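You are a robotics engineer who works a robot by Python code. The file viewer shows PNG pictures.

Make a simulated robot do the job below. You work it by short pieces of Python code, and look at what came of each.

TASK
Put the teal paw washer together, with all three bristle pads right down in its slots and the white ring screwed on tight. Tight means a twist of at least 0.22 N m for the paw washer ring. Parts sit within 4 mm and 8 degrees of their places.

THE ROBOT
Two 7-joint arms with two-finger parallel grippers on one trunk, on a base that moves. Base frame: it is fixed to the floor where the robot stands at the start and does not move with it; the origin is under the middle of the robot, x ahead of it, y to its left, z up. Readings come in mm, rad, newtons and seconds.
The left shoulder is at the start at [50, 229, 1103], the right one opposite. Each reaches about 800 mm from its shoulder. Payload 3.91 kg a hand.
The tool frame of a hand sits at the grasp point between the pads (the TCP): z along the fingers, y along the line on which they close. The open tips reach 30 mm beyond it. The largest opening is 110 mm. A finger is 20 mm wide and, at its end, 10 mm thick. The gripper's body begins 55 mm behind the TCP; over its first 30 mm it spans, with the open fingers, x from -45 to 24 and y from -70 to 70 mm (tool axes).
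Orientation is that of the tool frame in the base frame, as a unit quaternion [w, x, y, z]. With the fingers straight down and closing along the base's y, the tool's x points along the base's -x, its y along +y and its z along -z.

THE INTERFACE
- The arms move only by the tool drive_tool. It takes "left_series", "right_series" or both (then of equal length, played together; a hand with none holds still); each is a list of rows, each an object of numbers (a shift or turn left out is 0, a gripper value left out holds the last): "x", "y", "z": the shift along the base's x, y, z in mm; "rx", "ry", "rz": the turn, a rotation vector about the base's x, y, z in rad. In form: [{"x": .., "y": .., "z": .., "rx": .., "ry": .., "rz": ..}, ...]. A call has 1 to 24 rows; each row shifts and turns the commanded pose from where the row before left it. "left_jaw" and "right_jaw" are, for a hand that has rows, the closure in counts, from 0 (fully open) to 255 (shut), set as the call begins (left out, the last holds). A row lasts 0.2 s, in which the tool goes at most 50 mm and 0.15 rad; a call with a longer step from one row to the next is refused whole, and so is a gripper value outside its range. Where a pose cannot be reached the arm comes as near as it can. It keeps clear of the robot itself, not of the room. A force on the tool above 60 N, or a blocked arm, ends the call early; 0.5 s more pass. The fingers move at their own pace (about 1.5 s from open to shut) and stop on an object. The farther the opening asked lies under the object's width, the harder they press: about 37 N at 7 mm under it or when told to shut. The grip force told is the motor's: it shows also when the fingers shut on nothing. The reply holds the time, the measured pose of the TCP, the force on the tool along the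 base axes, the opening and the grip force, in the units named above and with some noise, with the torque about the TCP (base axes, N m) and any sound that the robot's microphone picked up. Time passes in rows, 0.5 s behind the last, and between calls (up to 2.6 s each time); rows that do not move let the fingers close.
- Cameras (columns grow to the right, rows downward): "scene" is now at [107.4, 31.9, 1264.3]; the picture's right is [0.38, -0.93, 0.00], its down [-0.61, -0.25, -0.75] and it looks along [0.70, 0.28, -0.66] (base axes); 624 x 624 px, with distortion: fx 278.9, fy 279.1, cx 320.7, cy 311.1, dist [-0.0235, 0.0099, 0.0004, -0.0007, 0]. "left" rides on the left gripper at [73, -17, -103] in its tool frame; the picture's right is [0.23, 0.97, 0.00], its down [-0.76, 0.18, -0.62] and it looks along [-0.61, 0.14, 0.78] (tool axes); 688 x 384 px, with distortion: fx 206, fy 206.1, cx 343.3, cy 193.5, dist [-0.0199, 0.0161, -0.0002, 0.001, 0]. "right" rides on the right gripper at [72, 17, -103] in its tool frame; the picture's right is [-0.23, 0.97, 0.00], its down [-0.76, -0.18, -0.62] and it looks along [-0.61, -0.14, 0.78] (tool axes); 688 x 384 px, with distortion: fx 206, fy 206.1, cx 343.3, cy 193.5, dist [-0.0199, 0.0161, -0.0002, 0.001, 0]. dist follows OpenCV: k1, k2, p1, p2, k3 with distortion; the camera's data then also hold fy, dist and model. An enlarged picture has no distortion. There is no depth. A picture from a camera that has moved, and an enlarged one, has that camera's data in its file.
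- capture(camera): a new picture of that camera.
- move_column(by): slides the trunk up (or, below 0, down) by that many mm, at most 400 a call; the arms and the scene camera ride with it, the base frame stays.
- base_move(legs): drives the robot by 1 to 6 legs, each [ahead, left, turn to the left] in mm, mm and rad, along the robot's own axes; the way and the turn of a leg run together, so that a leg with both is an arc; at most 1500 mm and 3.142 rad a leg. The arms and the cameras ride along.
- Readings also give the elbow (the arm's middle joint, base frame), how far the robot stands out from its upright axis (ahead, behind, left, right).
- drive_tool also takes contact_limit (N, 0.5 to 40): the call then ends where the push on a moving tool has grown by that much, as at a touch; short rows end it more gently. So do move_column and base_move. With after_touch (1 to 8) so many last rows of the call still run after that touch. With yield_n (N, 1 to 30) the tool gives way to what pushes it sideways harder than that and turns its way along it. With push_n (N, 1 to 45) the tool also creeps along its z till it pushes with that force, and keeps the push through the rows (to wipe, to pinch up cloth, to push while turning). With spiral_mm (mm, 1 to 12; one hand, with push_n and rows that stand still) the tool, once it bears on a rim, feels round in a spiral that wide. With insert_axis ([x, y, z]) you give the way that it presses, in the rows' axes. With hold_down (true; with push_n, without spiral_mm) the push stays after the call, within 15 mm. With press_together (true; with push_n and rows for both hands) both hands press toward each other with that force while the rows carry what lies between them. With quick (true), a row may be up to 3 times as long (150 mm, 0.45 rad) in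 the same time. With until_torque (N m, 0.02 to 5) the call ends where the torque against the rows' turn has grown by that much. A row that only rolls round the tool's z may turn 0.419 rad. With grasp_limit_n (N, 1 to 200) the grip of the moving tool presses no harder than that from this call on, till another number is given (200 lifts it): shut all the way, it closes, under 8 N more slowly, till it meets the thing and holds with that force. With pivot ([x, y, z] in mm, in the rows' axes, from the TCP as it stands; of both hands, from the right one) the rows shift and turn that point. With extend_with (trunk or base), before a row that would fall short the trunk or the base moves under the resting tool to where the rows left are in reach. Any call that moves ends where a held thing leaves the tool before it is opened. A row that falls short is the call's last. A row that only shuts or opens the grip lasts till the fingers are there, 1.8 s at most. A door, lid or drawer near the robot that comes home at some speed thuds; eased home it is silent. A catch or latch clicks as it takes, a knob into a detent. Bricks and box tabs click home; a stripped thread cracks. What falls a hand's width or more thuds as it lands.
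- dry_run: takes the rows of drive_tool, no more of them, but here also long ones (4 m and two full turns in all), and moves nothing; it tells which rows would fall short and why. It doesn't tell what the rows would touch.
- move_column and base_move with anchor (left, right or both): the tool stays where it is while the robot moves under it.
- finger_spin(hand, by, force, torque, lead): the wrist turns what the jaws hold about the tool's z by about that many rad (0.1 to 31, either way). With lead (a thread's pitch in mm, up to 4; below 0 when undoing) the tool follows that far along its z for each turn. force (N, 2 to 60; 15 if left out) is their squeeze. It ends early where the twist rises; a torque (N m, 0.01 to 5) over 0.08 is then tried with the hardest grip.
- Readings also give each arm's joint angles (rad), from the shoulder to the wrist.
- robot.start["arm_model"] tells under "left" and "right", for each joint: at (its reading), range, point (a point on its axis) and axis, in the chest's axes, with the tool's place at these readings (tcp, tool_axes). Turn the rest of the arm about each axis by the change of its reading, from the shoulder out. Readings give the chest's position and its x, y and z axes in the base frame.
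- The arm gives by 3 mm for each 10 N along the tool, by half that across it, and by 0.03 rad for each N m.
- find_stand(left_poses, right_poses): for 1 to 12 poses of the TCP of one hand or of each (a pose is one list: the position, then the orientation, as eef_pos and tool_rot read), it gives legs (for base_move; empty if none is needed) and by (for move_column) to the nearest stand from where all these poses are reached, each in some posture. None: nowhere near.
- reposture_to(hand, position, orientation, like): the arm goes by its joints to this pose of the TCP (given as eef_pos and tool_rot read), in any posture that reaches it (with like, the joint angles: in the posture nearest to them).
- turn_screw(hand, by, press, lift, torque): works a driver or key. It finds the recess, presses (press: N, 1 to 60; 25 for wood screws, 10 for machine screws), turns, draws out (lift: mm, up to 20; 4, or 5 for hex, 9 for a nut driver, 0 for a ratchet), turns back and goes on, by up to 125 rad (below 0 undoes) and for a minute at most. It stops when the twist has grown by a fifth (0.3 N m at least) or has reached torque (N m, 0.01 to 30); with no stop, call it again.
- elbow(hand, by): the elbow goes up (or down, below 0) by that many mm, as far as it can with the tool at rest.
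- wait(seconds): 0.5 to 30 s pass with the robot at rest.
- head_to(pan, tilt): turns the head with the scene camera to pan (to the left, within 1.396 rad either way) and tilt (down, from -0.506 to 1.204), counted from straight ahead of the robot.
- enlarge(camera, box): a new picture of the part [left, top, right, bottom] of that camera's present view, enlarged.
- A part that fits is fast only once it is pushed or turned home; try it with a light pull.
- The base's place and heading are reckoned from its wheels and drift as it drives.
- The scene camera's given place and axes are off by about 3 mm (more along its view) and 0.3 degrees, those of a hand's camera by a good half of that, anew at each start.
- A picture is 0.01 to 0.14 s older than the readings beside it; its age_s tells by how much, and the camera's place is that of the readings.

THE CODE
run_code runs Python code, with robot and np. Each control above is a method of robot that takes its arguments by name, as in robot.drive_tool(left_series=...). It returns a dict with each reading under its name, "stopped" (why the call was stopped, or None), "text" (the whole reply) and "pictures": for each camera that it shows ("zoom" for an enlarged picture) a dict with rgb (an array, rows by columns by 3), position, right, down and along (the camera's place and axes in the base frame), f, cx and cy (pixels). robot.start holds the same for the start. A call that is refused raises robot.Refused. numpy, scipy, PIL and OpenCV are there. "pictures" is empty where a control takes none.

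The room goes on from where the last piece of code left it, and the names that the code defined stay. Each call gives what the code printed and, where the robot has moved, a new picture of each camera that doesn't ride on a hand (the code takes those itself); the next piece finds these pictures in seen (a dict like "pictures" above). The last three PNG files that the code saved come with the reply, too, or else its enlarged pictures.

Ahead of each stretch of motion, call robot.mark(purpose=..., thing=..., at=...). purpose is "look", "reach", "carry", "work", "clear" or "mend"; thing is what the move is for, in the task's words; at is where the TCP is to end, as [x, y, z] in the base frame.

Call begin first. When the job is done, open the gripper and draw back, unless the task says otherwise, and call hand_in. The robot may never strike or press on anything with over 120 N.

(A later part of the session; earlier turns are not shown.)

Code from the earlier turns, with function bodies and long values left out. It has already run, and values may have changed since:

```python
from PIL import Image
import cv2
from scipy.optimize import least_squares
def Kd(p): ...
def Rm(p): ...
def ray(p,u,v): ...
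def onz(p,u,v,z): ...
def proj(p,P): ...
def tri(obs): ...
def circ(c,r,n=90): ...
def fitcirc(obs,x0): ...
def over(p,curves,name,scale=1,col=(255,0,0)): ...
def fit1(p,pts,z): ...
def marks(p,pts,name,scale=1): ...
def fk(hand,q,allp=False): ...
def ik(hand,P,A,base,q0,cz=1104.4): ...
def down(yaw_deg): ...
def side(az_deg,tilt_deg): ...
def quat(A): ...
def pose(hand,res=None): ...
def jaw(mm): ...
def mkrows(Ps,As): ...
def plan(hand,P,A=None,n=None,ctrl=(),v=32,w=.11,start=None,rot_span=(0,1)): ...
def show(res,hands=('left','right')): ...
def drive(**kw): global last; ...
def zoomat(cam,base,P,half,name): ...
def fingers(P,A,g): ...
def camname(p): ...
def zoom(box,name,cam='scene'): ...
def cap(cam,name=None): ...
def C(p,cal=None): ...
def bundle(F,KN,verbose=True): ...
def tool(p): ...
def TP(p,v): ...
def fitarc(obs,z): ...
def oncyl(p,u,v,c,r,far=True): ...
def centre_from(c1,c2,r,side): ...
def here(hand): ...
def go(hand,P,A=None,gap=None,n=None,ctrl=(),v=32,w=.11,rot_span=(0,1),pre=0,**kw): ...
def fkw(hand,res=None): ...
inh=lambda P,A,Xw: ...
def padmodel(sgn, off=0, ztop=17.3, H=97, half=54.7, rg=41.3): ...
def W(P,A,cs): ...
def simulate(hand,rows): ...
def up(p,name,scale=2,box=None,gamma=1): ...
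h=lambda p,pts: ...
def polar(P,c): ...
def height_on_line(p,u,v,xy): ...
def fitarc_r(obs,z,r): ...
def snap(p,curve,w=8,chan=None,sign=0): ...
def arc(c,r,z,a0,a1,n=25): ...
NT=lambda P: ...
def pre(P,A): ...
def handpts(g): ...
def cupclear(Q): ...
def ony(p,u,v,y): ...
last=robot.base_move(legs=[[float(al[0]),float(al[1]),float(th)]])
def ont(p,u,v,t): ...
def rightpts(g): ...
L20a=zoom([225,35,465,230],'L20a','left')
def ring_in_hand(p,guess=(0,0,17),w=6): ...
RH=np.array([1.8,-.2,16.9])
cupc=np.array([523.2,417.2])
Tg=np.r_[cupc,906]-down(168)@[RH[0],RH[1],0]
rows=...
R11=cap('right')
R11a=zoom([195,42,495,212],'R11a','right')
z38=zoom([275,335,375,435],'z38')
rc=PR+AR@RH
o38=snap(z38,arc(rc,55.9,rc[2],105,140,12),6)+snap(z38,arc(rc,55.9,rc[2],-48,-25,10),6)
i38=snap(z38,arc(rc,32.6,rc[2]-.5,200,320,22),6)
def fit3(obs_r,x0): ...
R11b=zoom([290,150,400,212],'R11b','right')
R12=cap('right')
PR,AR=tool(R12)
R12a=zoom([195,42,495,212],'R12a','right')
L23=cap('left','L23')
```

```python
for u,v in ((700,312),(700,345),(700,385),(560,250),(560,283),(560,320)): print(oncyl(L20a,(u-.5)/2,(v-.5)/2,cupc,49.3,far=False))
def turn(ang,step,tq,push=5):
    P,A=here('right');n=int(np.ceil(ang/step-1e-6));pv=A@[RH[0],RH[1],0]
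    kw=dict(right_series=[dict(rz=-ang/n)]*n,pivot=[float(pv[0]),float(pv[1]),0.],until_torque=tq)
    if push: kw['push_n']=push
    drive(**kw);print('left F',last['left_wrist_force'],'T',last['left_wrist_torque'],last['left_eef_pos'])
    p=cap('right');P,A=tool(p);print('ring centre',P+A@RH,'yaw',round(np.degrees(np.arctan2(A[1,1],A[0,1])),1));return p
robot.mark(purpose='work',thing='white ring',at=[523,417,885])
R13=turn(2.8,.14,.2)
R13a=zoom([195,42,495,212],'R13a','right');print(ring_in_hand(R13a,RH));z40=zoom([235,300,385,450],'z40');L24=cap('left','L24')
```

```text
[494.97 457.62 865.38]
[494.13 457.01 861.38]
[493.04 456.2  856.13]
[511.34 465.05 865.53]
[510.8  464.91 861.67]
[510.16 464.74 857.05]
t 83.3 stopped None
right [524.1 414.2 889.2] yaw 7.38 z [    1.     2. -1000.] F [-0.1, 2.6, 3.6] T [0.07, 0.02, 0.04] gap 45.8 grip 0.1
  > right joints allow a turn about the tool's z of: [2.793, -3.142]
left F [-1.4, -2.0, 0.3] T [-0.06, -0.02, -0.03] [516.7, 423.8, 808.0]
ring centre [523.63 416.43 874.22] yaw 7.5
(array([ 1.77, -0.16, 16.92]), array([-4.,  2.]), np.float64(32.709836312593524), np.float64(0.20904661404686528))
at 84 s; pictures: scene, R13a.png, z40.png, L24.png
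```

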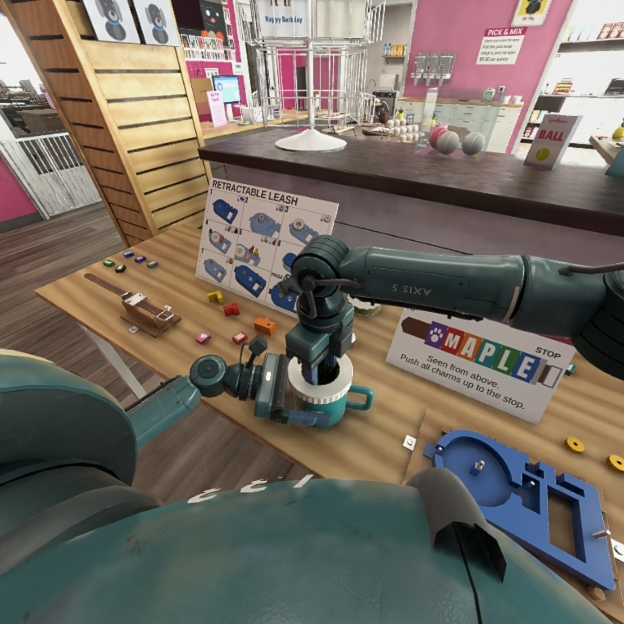

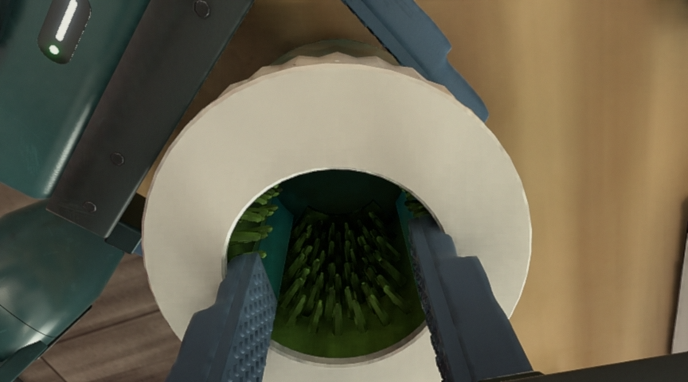

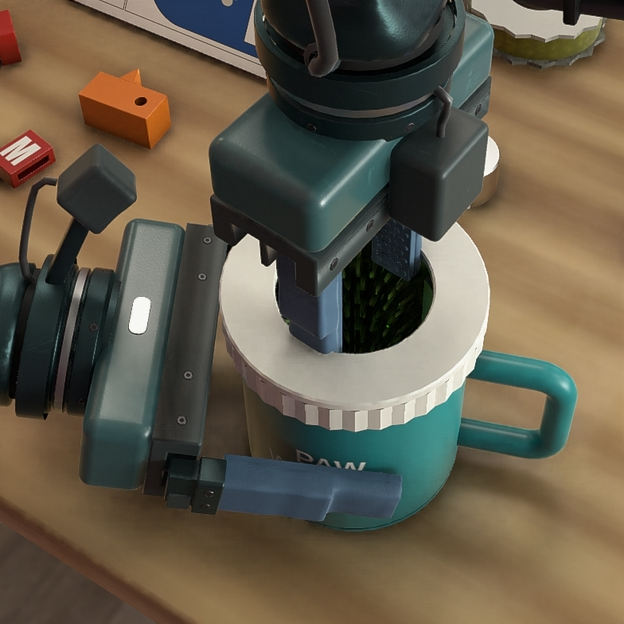

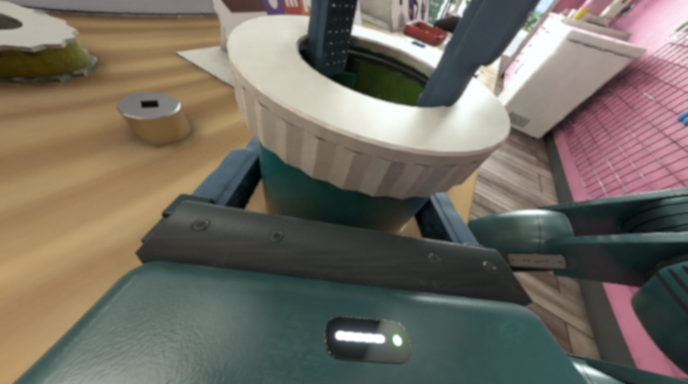

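```python
def ringz_scene():
    zq=zoom([275,335,375,435],'zq');P,A=here('right');zt=ringz[-1]
    cs=np.array([523.6,416.3])
    best=None
    ee=snap(zq,arc(cs,32.6,zt-.5,215,300,20),9)+snap(zq,arc(cs,55.9,zt,108,140,12),7)+snap(zq,arc(cs,55.9,zt,-48,-25,10),7)
    return zq
R14=turn(2.66,.14,.2)
R14a=zoom([195,42,495,212],'R14a','right');print(ring_in_hand(R14a,RH));z41=zoom([275,335,375,435],'z41');L25=cap('left','L25')
Image.fromarray(np.hstack([cv2.resize(p['rgb'][0:240,300:440],None,fx=3,fy=3,interpolation=cv2.INTER_CUBIC) for p in (L23,L24,L25)])).save('cmp.png')
def ringz_left(p,zt):
    e=snap(p,arc(cupc,56.6,zt-17,110,150,25),9,(1,0,0))
    return np.median([oncyl(p,u,v,cupc,56.6,far=False)[2] for _,u,v in e]),tool(p)[0]
for p,zt in ((L23,876.5),(L24,874.5),(L25,872.5)):print(ringz_left(p,zt))
```

```text
t 90.2 stopped None
right [522.5 417.2 887.8] yaw -144.67 z [    1.     2. -1000.] F [2.2, 1.5, 5.7] T [-0.08, 0.06, 0.02] gap 45.8 grip 0.1
  > right joints allow a turn about the tool's z of: [0.0, -5.76]
left F [-1.4, -0.9, 0.2] T [-0.03, -0.08, -0.11] [516.6, 423.8, 807.9]
ring centre [523.25 415.69 872.04] yaw -144.8
(array([ 1.79, -0.23, 16.86]), array([-1., -0.]), np.float64(32.75221186024738), np.float64(0.3149991619989073))
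(np.float64(862.347881377462), array([515.68, 422.93, 809.83]))
(np.float64(861.0325700396892), array([516.45, 422.92, 810.27]))
(np.float64(859.3805594029952), array([516.32, 422.96, 810.25]))
at 91 s; pictures: scene, z41.png, L25.png, cmp.png
```

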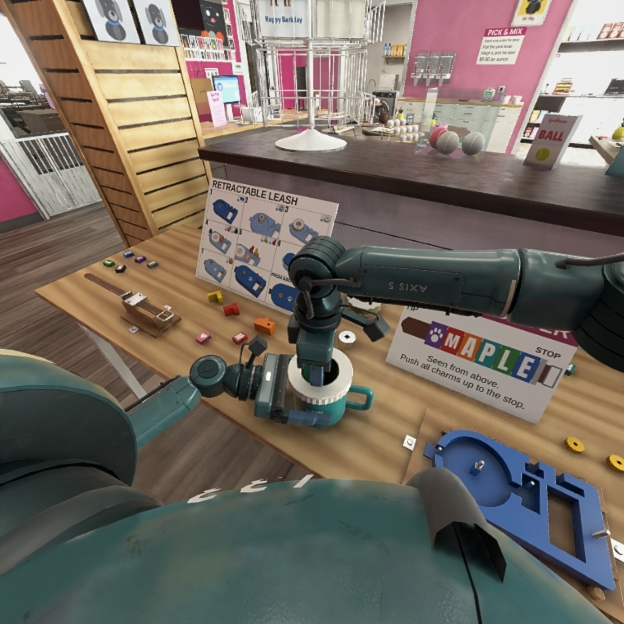

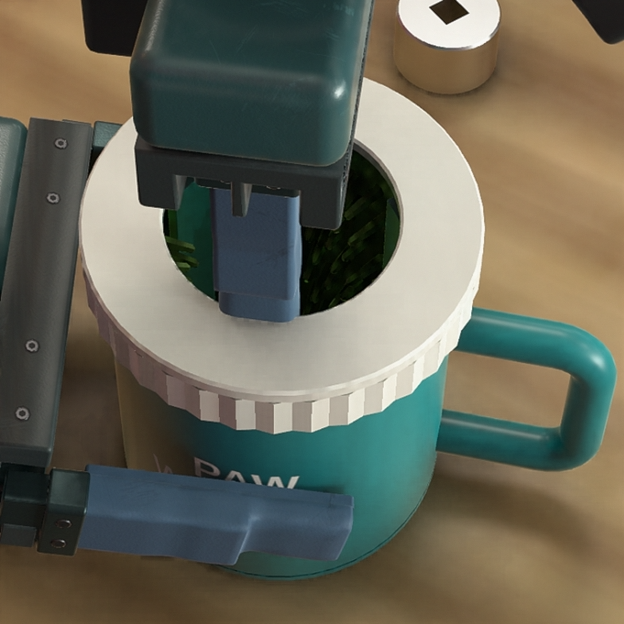

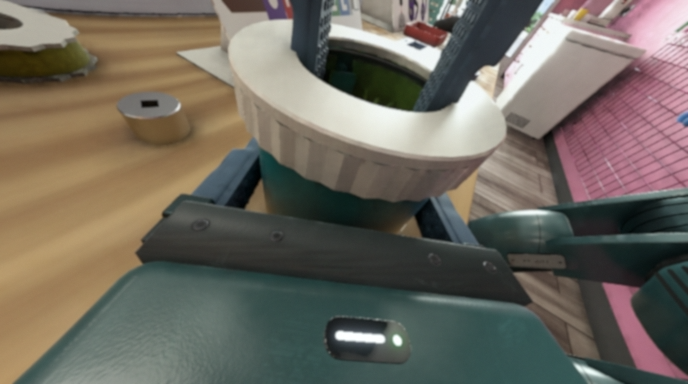

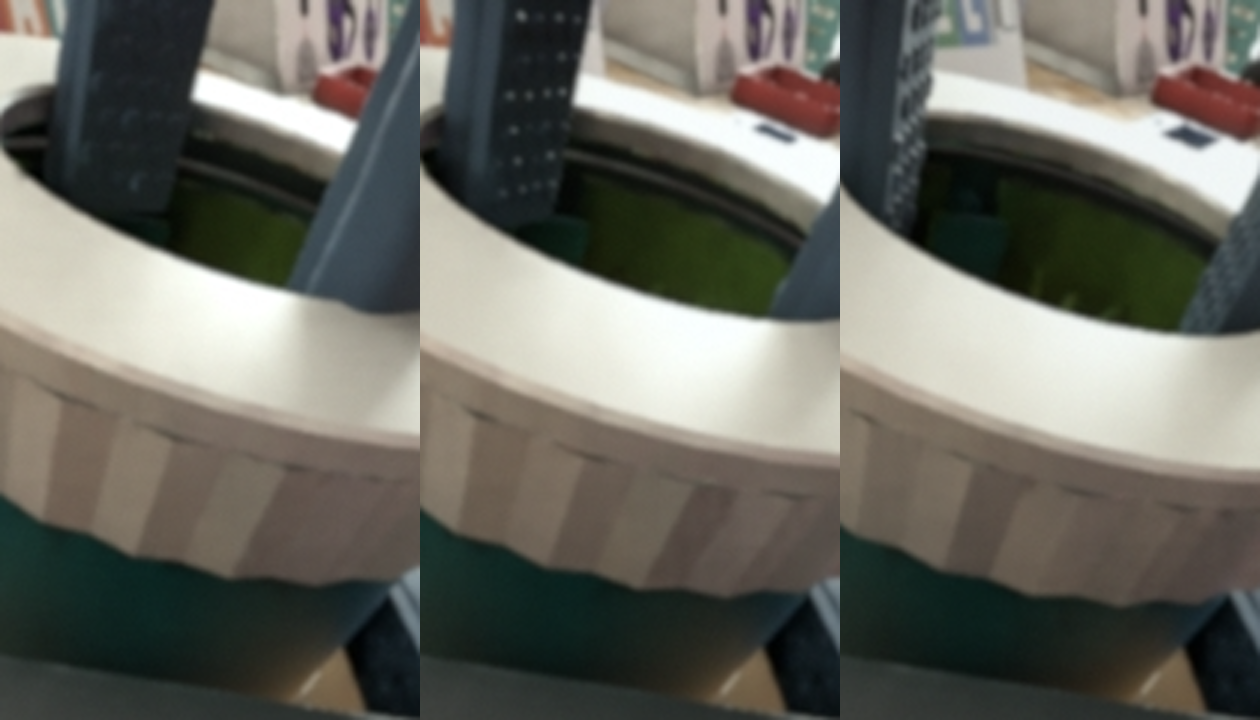

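```python
def rewind(ang):
    global RH
    P,A=here('right');d=A@[RH[0],RH[1],0];Fq=np.array(last['right_wrist_force'])
    d[:2]+=.2*Fq[:2]
    n=int(np.ceil((ang-.3)/.41))
    rows=[{'z':0},dict(x=float(d[0]),y=float(d[1]),z=1.,rz=.14)]+[dict(rz=(ang-.3)/n)]*n+[dict(rz=.16)]
    try: drive(right_series=rows,right_jaw=jaw(32))
    except robot.Refused as ex:
        print('refused',ex);zt=-A[:,2]
        rows=rows[:2]+[dict(rx=float(zt[0]*r_['rz']),ry=float(zt[1]*r_['rz']),rz=float(zt[2]*r_['rz'])) for r_ in rows[2:]]
        drive(right_series=rows,right_jaw=jaw(32))
    p=zoom([195,42,495,212],'Rq','right');print(tool(p)[0],ring_in_hand(p,(0,0,16.5),10))
    return p
p=rewind(5.55)
```

```text
t 97.0 stopped None
right [523.6 415.9 888.2] yaw 173.43 z [   -3.     0. -1000.] F [-0.5, 0.8, 0.4] T [0.02, 0.0, 0.01] gap 32.2 grip 0.1
  > right joints allow a turn about the tool's z of: [5.585, -0.349]
[523.47 414.7  887.49] (array([-1.34,  0.83, 15.62]), array([ 1., -6.]), np.float64(32.77032438053072), np.float64(0.18827648018639834))
at 97 s; pictures: scene, Rq.png
```

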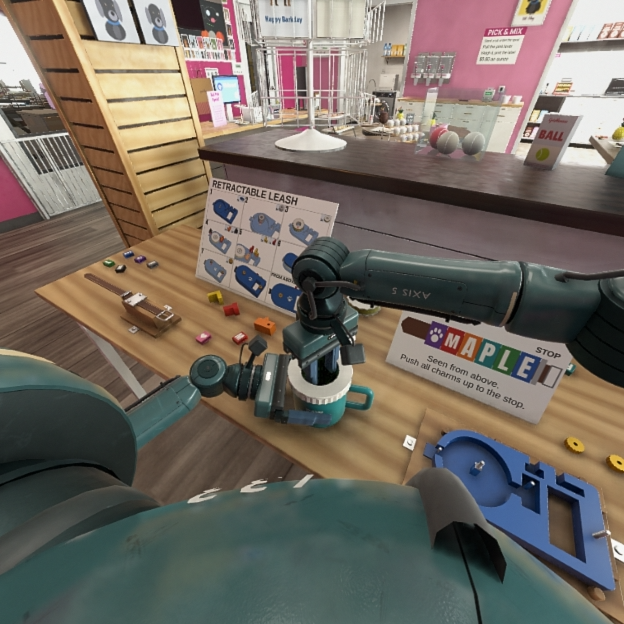

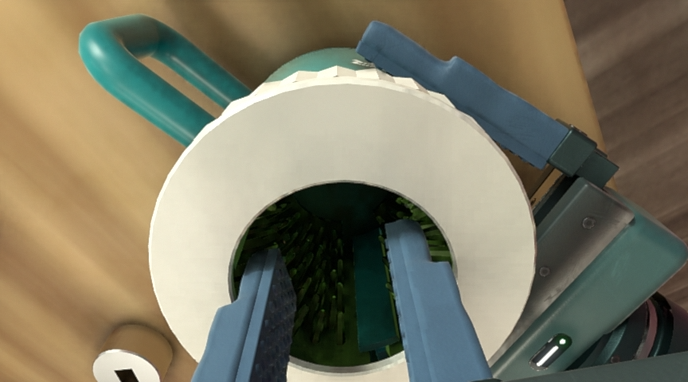

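```python
def regrip(c):
    global RH
    P,A=here('right');d=A@[c[0]*.7,c[1]+.2,0]
    drive(right_series=[dict(x=float(d[0]),y=float(d[1])),{'z':0},{'z':0}],right_jaw=jaw(56))
    p=zoom([195,42,495,212],'Rq','right');r_=ring_in_hand(p,(0,0,c[2]),10);print(r_);RH=r_[0]
regrip((-1.34,.83,15.6))
assert 44<last['right_finger_gap']<48
turn(3.1,.135,.15)
R15a=zoom([195,42,495,212],'R15a','right');print(ring_in_hand(R15a,RH));L26=zoom([290,25,480,130],'L26','left');z42=zoom([275,335,375,435],'z42')
```

```text
t 97.8 stopped None
right [523.1 415.1 887. ] yaw 173.43 z [   -3.     0. -1000.] F [-0.6, -1.0, 0.1] T [0.01, 0.04, -0.03] gap 46.4 grip 0.0
  > right joints allow a turn about the tool's z of: [5.585, -0.349]
(array([-0.92,  0.12, 15.54]), array([ 3., -6.]), np.float64(32.77309531036112), np.float64(0.21759588019481146))
t 102.4 stopped stopped in row 18 (right hand): the torque grew by the amount asked; the commanded pose is now the measured one
right [522.4 418.6 885.3] yaw 42.56 z [    3.     1. -1000.] F [1.5, -1.6, -0.5] T [-0.01, 0.02, -0.07] gap 46.5 grip 0.0
  > right joints allow a turn about the tool's z of: [3.316, -2.618]
  > stopped in row 18 (right hand): the torque grew by the amount asked; the commanded pose is now the measured one
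left F [-0.1, 0.2, -0.3] T [0.0, -0.01, 0.09] [515.7, 425.3, 809.9]
ring centre [521.72 417.61 869.88] yaw 42.5
(array([-1.38,  0.13, 15.7 ]), array([-0., -7.]), np.float64(33.06887999873744), np.float64(0.20197305749264693))
at 103 s; pictures: scene, R15a.png, L26.png, z42.png
```

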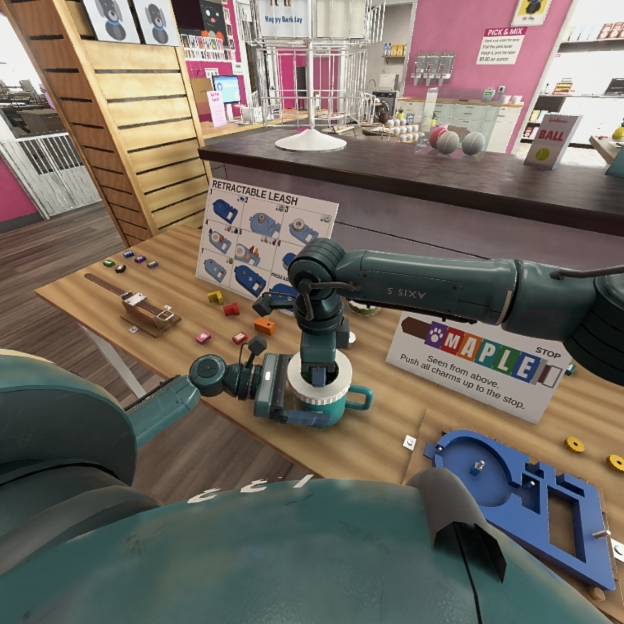

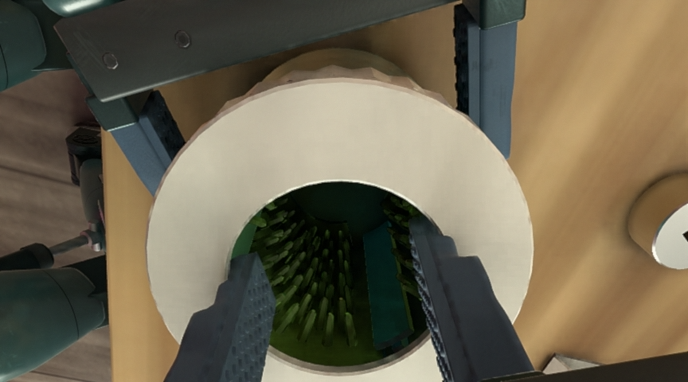

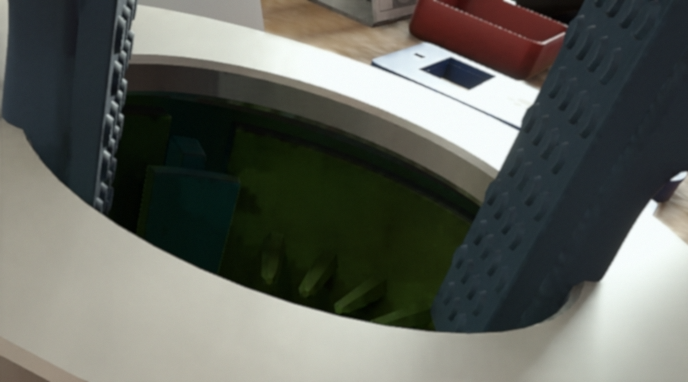

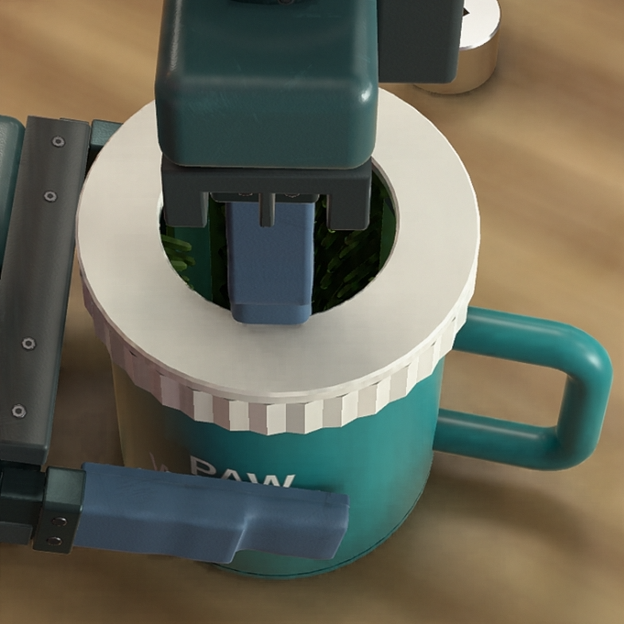

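```python
def tighten(ang,step,tq):
    P,A=here('right');n=int(np.ceil(ang/step-1e-6))
    drive(right_series=[dict(rz=-ang/n,z=-(.5+.64*ang)/n)]*n+[{'z':0}]*2,until_torque=tq)
    print('left F',last['left_wrist_force'],'T',last['left_wrist_torque'],last['left_eef_pos'],np.degrees(np.arctan2(pose('left')[1][1,1],pose('left')[1][0,1])))
L27=zoom([250,90,480,210],'L27','left')
tighten(.12,.02,.45)
L28=zoom([250,90,480,210],'L28','left');R16a=zoom([195,42,495,212],'R16a','right')
```

```text
t 107.3 stopped None
right [522.7 418.6 885.2] yaw 35.59 z [    4.    -0. -1000.] F [-1.5, -2.2, 2.0] T [-0.07, 0.02, 0.03] gap 46.8 grip 0.2
  > right joints allow a turn about the tool's z of: [3.316, -2.618]
left F [-0.1, 0.9, 0.5] T [-0.04, 0.0, -0.06] [515.7, 425.3, 809.9] -137.4896586167062
at 108 s; pictures: scene, L27.png, L28.png, R16a.png
```

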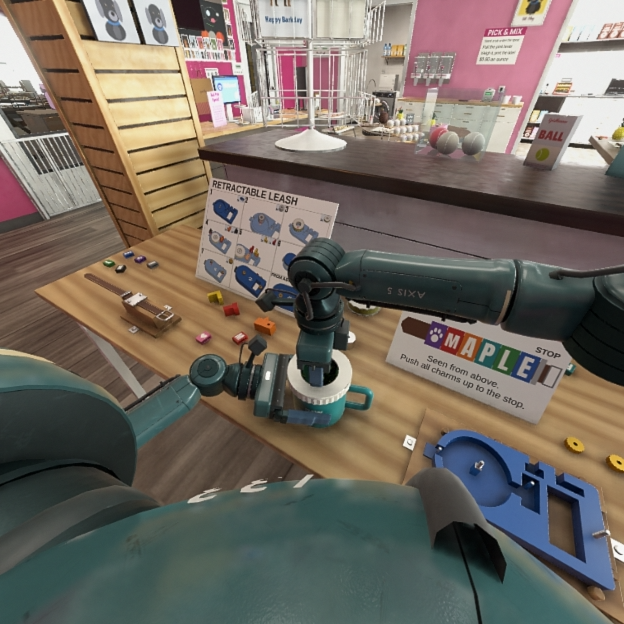

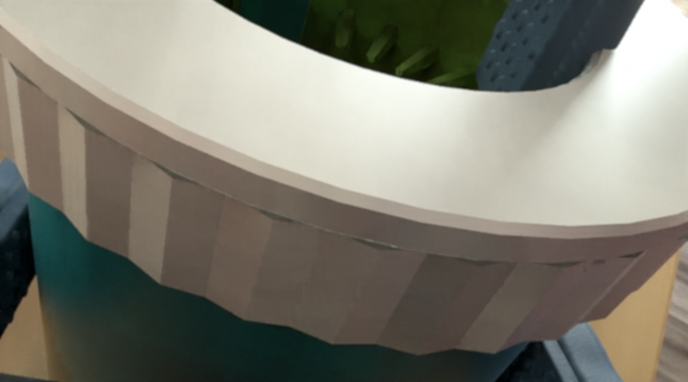

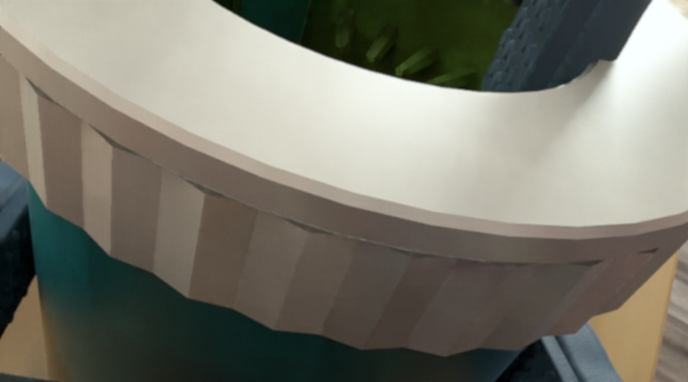

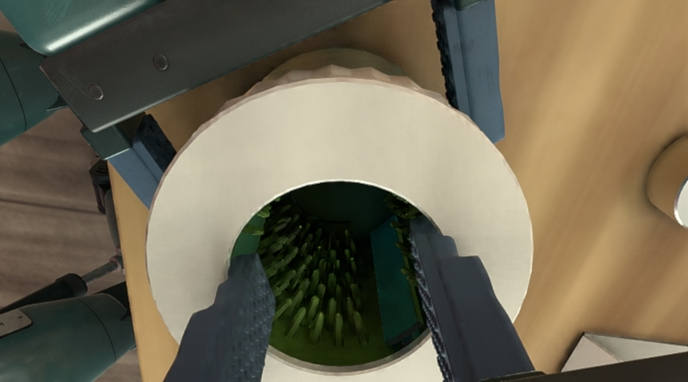

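```python
def unwrap(p,zt=871,a0=95,a1=180,r_=56.2):
    a=np.arange(a0,a1,.1);zs=np.arange(zt+2,zt-20,-.15)
    Q=np.array([[cupc[0]+r_*np.cos(np.radians(x)),cupc[1]+r_*np.sin(np.radians(x)),z_] for z_ in zs for x in a])
    q=proj(C(p),Q).reshape(len(zs),len(a),2).astype(np.float32)
    return cv2.remap(p['rgb'],q[...,0],q[...,1],cv2.INTER_LINEAR)
Image.fromarray(np.vstack([unwrap(L27),unwrap(L28)])).save('cmp.png')
Image.fromarray(np.vstack([cv2.resize(p['rgb'][45:135,200:470],None,fx=4,fy=4,interpolation=cv2.INTER_CUBIC) for p in (p,R15a,R16a)])).save('cmp2.png')
```

```text
at 108 s; pictures: cmp.png, cmp2.png
```

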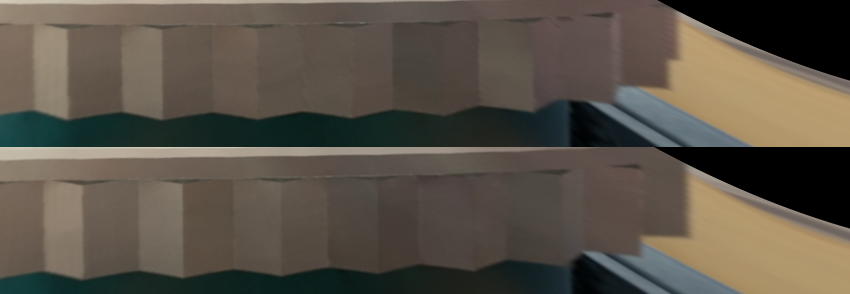

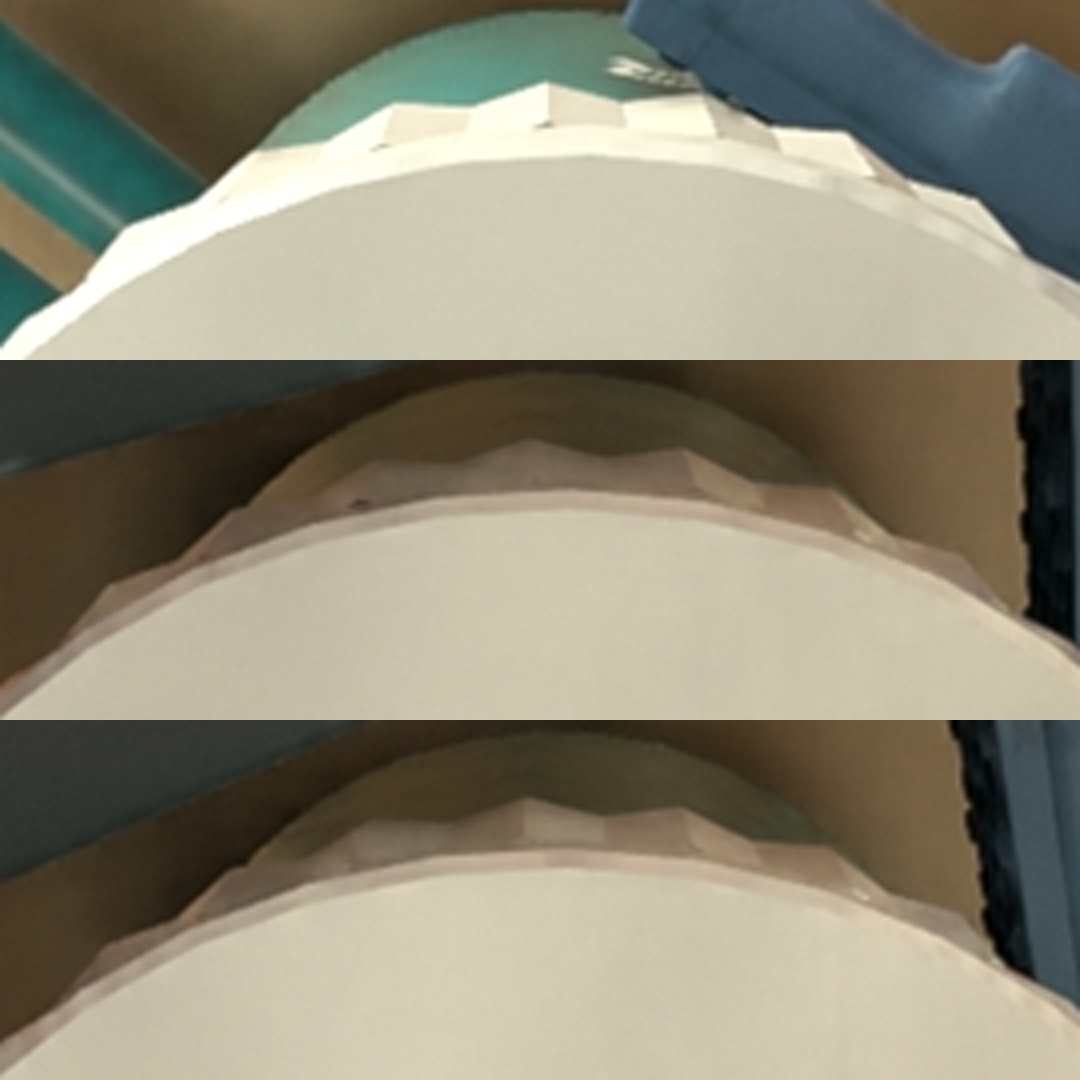

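```python
RH=ring_in_hand(R16a,RH)[0];print(RH)
turn(1.2,.05,.3,push=4)
L29=zoom([250,90,480,210],'L29','left');R17a=zoom([195,42,495,212],'R17a','right');print(ring_in_hand(R17a,RH));z43=zoom([275,335,375,435],'z43')
Image.fromarray(np.vstack([unwrap(L28),unwrap(L29)])).save('cmp.png')
Image.fromarray(np.vstack([cv2.resize(p['rgb'][45:135,200:470],None,fx=4,fy=4,interpolation=cv2.INTER_CUBIC) for p in (R16a,R17a)])).save('cmp2.png')
```

```text
[-1.12  0.   15.82]
t 114.8 stopped None
right [523.1 418.5 885.6] yaw -32.92 z [   -1.    -7. -1000.] F [-1.4, -2.0, 2.5] T [-0.01, -0.01, 0.01] gap 47.1 grip 0.0
  > right joints allow a turn about the tool's z of: [2.094, -3.84]
left F [1.6, 2.6, 0.4] T [-0.02, 0.01, -0.05] [515.8, 425.6, 809.9]
ring centre [522.24 416.29 870.66] yaw -32.9
(array([-0.7 , -0.11, 15.43]), array([ 4., -4.]), np.float64(32.742534000330316), np.float64(0.2504237354531049))
at 115 s; pictures: scene, z43.png, cmp.png, cmp2.png
```

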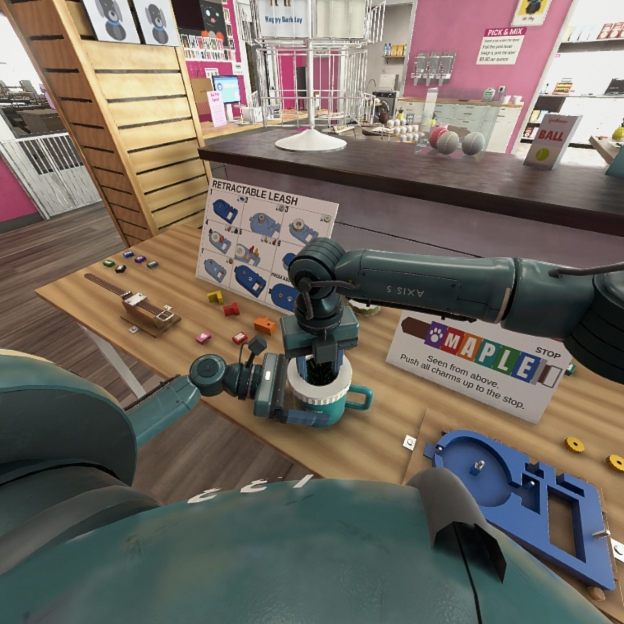

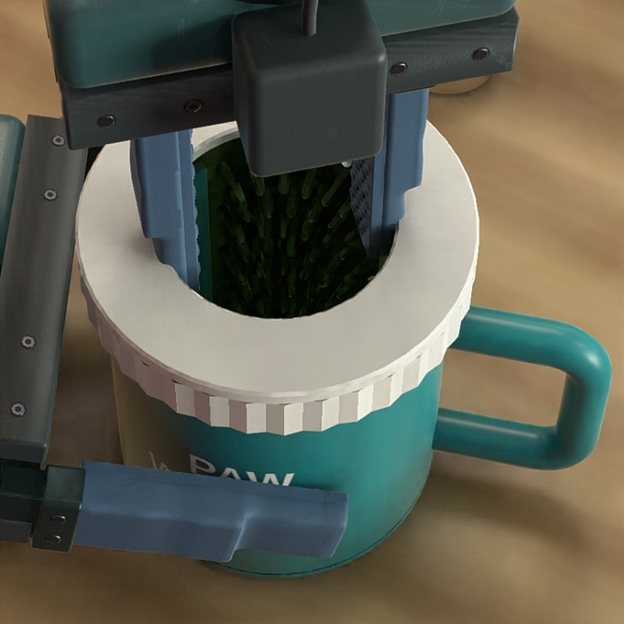

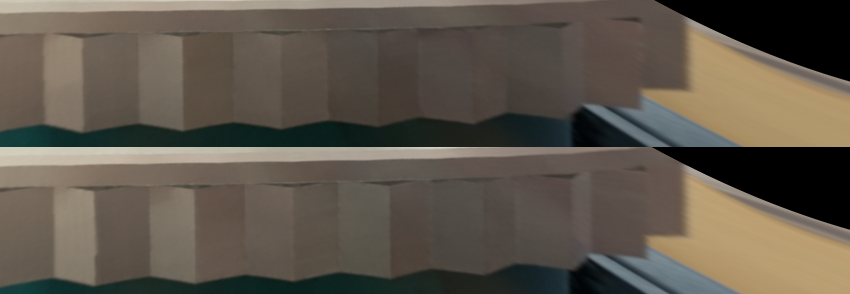

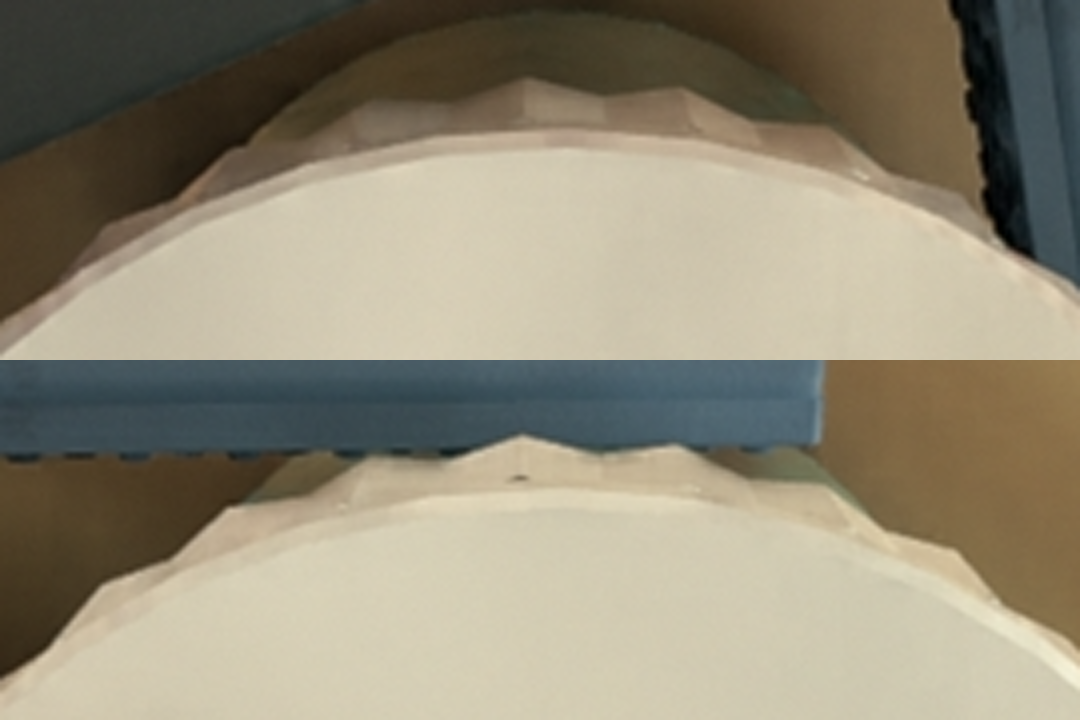

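```python
RH=ring_in_hand(R17a,RH)[0]
turn(2.0,.084,.3,push=4)
L30=zoom([250,90,480,210],'L30','left');R18a=zoom([195,42,495,212],'R18a','right');print(ring_in_hand(R18a,RH));z44=zoom([275,335,375,435],'z44')
Image.fromarray(np.vstack([unwrap(L29),unwrap(L30)])).save('cmp.png')
Image.fromarray(np.vstack([cv2.resize(p['rgb'][45:135,200:470],None,fx=4,fy=4,interpolation=cv2.INTER_CUBIC) for p in (R17a,R18a)])).save('cmp2.png')
```

```text
t 124.3 stopped None
right [523.5 417.  883. ] yaw -147.23 z [   -6.     1. -1000.] F [-1.1, -4.5, 5.4] T [0.05, -0.05, 0.05] gap 47.1 grip 0.0
  > right joints allow a turn about the tool's z of: [0.0, -5.934]
left F [1.1, 2.3, 0.3] T [-0.03, 0.09, -0.02] [515.7, 425.7, 809.9]
ring centre [522.24 416.86 868.16] yaw -147.3
(array([-0.66, -0.16, 15.47]), array([ 6., -5.]), np.float64(32.79616109881646), np.float64(0.19976588022391095))
at 125 s; pictures: scene, z44.png, cmp.png, cmp2.png
```

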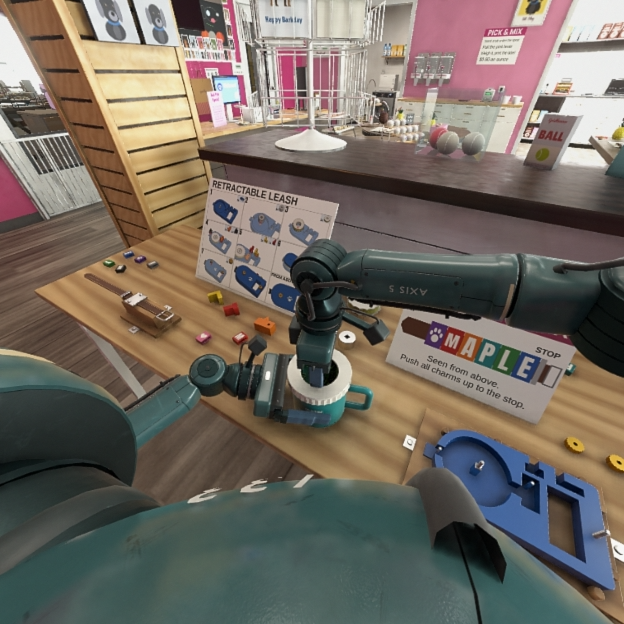

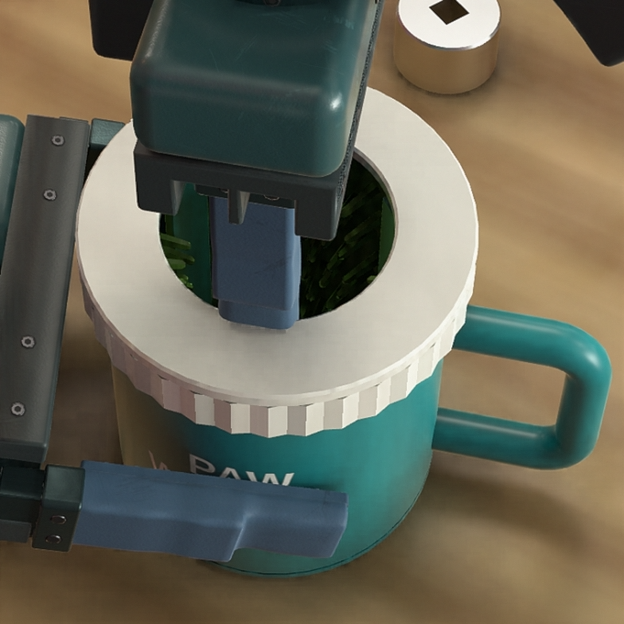

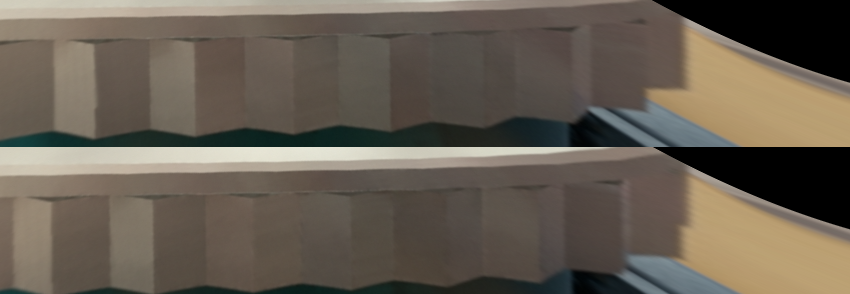

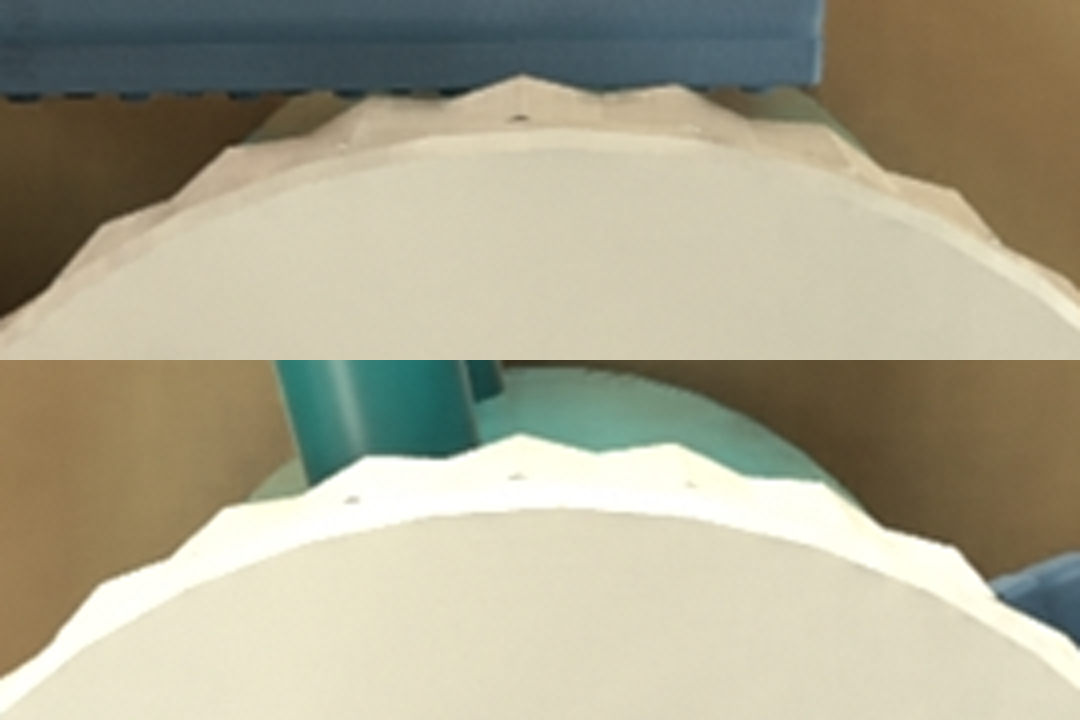

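```python
P,A=here('right');d=A@[RH[0],RH[1],0];d[:2]+=.15*np.array(last['right_wrist_force'][:2])
rows=[{'z':0},dict(x=float(d[0]),y=float(d[1]),z=5.,rz=.14)]+[dict(rz=.405)]*10+[dict(rz=.16)]
drive(right_series=rows,right_jaw=jaw(32))
p=zoom([195,42,495,212],'Rq','right');c_=ring_in_hand(p,(0,0,19),10);print(c_)
assert c_[3]<.6 and np.linalg.norm(c_[0][:2])<3 and c_[0][2]<21.5
regrip(c_[0])
assert 44<last['right_finger_gap']<50
R19a=zoom([195,42,495,212],'R19a','right')
turn(1.8,.075,.3,push=4)
L31=zoom([250,90,480,210],'L31','left');R20a=zoom([195,42,495,212],'R20a','right');print(ring_in_hand(R20a,RH));z45=zoom([275,335,375,435],'z45')
Image.fromarray(np.vstack([unwrap(L30,869),unwrap(L31,869)])).save('cmp.png')
Image.fromarray(np.vstack([cv2.resize(p['rgb'][45:135,200:470],None,fx=4,fy=4,interpolation=cv2.INTER_CUBIC) for p in (R19a,R20a)])).save('cmp2.png')
```

```text
t 130.4 stopped None
right [522.3 418.9 887.2] yaw 101.82 z [    6.     1. -1000.] F [0.1, -0.4, -0.2] T [0.01, -0.03, 0.0] gap 31.7 grip 0.2
  > right joints allow a turn about the tool's z of: [4.363, -1.571]
(array([ 0.36, -0.49, 19.14]), array([ 7., -3.]), np.float64(32.76362873099608), np.float64(0.3326475388803744))
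t 135.9 stopped None
right [522.4 418.8 887.2] yaw 101.93 z [    6.     1. -1000.] F [-0.3, 0.4, 0.0] T [-0.02, -0.02, 0.01] gap 47.3 grip 0.0
  > right joints allow a turn about the tool's z of: [4.363, -1.571]
(array([ 0.15, -0.36, 19.16]), array([ 9., -1.]), np.float64(33.01189890116108), np.float64(0.5791133687497558))
t 141.4 stopped stopped in row 20 (right hand): the torque grew by the amount asked; the commanded pose is now the measured one
right [522.2 415.8 886.6] yaw 21.35 z [    1.    -6. -1000.] F [2.0, 0.2, 0.2] T [-0.02, 0.06, -0.11] gap 47.3 grip 0.1
  > right joints allow a turn about the tool's z of: [2.967, -2.967]
  > stopped in row 20 (right hand): the torque grew by the amount asked; the commanded pose is now the measured one
left F [-0.5, -0.7, -1.0] T [-0.03, -0.08, 0.15] [515.5, 425.3, 809.9]
ring centre [522.08 417.59 868.16] yaw 21.3
(array([ 0.13, -0.09, 19.34]), array([-5., -6.]), np.float64(32.840869103637694), np.float64(0.473509671410656))
at 142 s; pictures: scene, z45.png, cmp.png, cmp2.png
```

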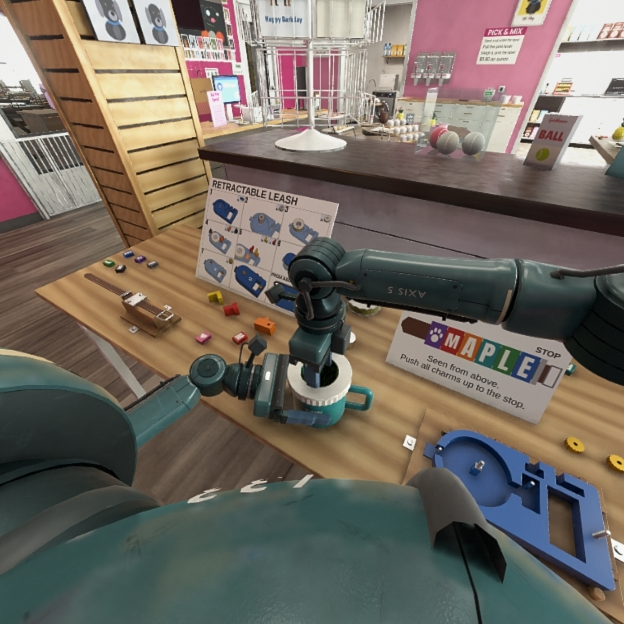

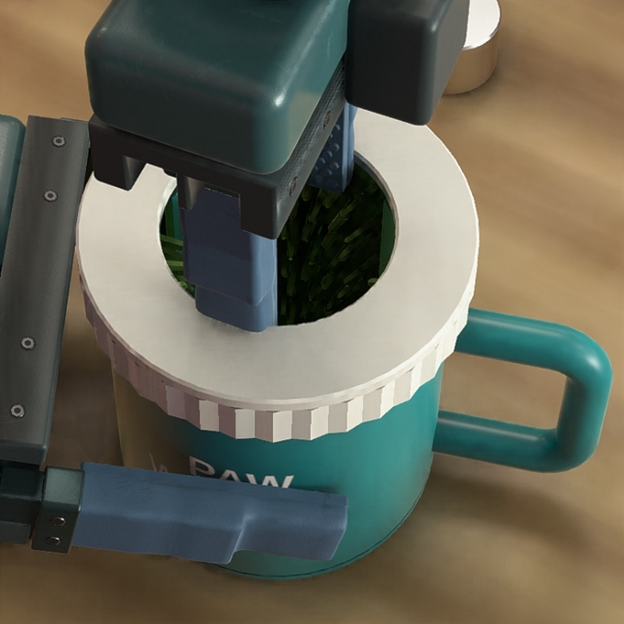

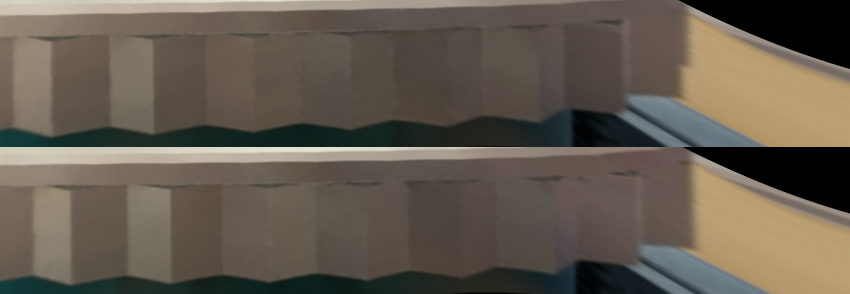

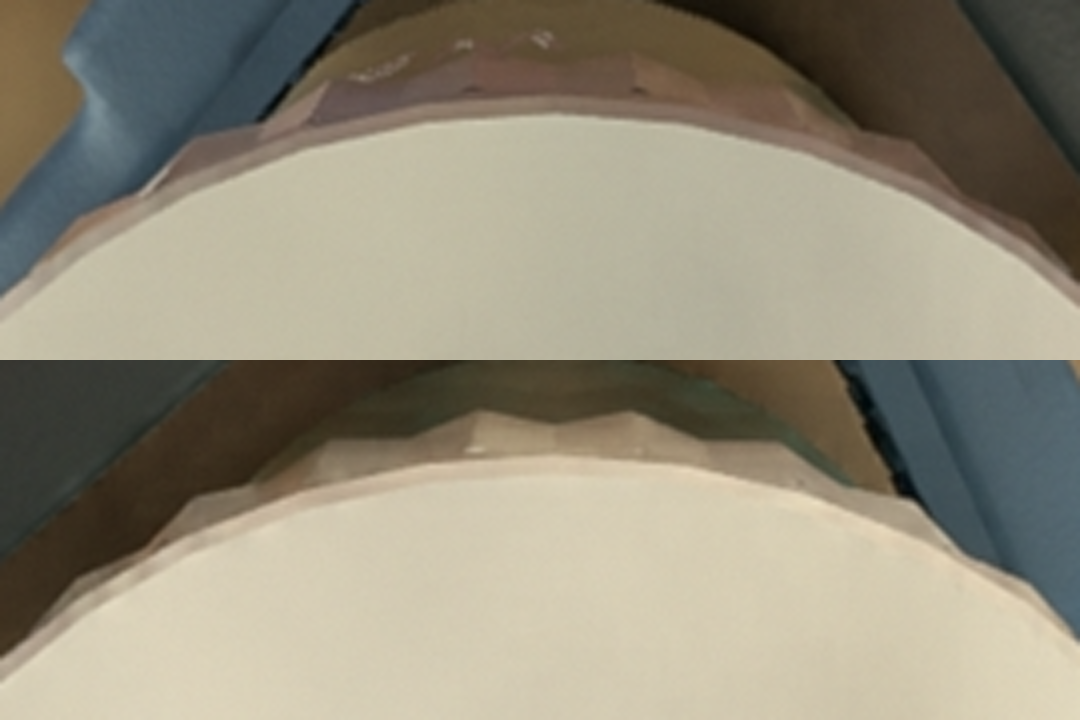

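```python
tighten(.04,.01,.7)
L32=zoom([250,90,480,210],'L32','left')
Image.fromarray(np.vstack([unwrap(L31,869),unwrap(L32,869)])).save('cmp.png')
```

```text
t 145.9 stopped None
right [521.8 415.6 886.6] yaw 20.11 z [    2.    -4. -1000.] F [0.1, -0.4, 2.7] T [-0.01, 0.0, 0.32] gap 47.3 grip 0.0
  > right joints allow a turn about the tool's z of: [2.967, -2.967]
left F [-0.3, 0.8, -0.4] T [0.01, 0.01, -0.31] [515.3, 425.2, 809.9] -138.43855994151446
at 146 s; pictures: scene, L32.png, cmp.png
```

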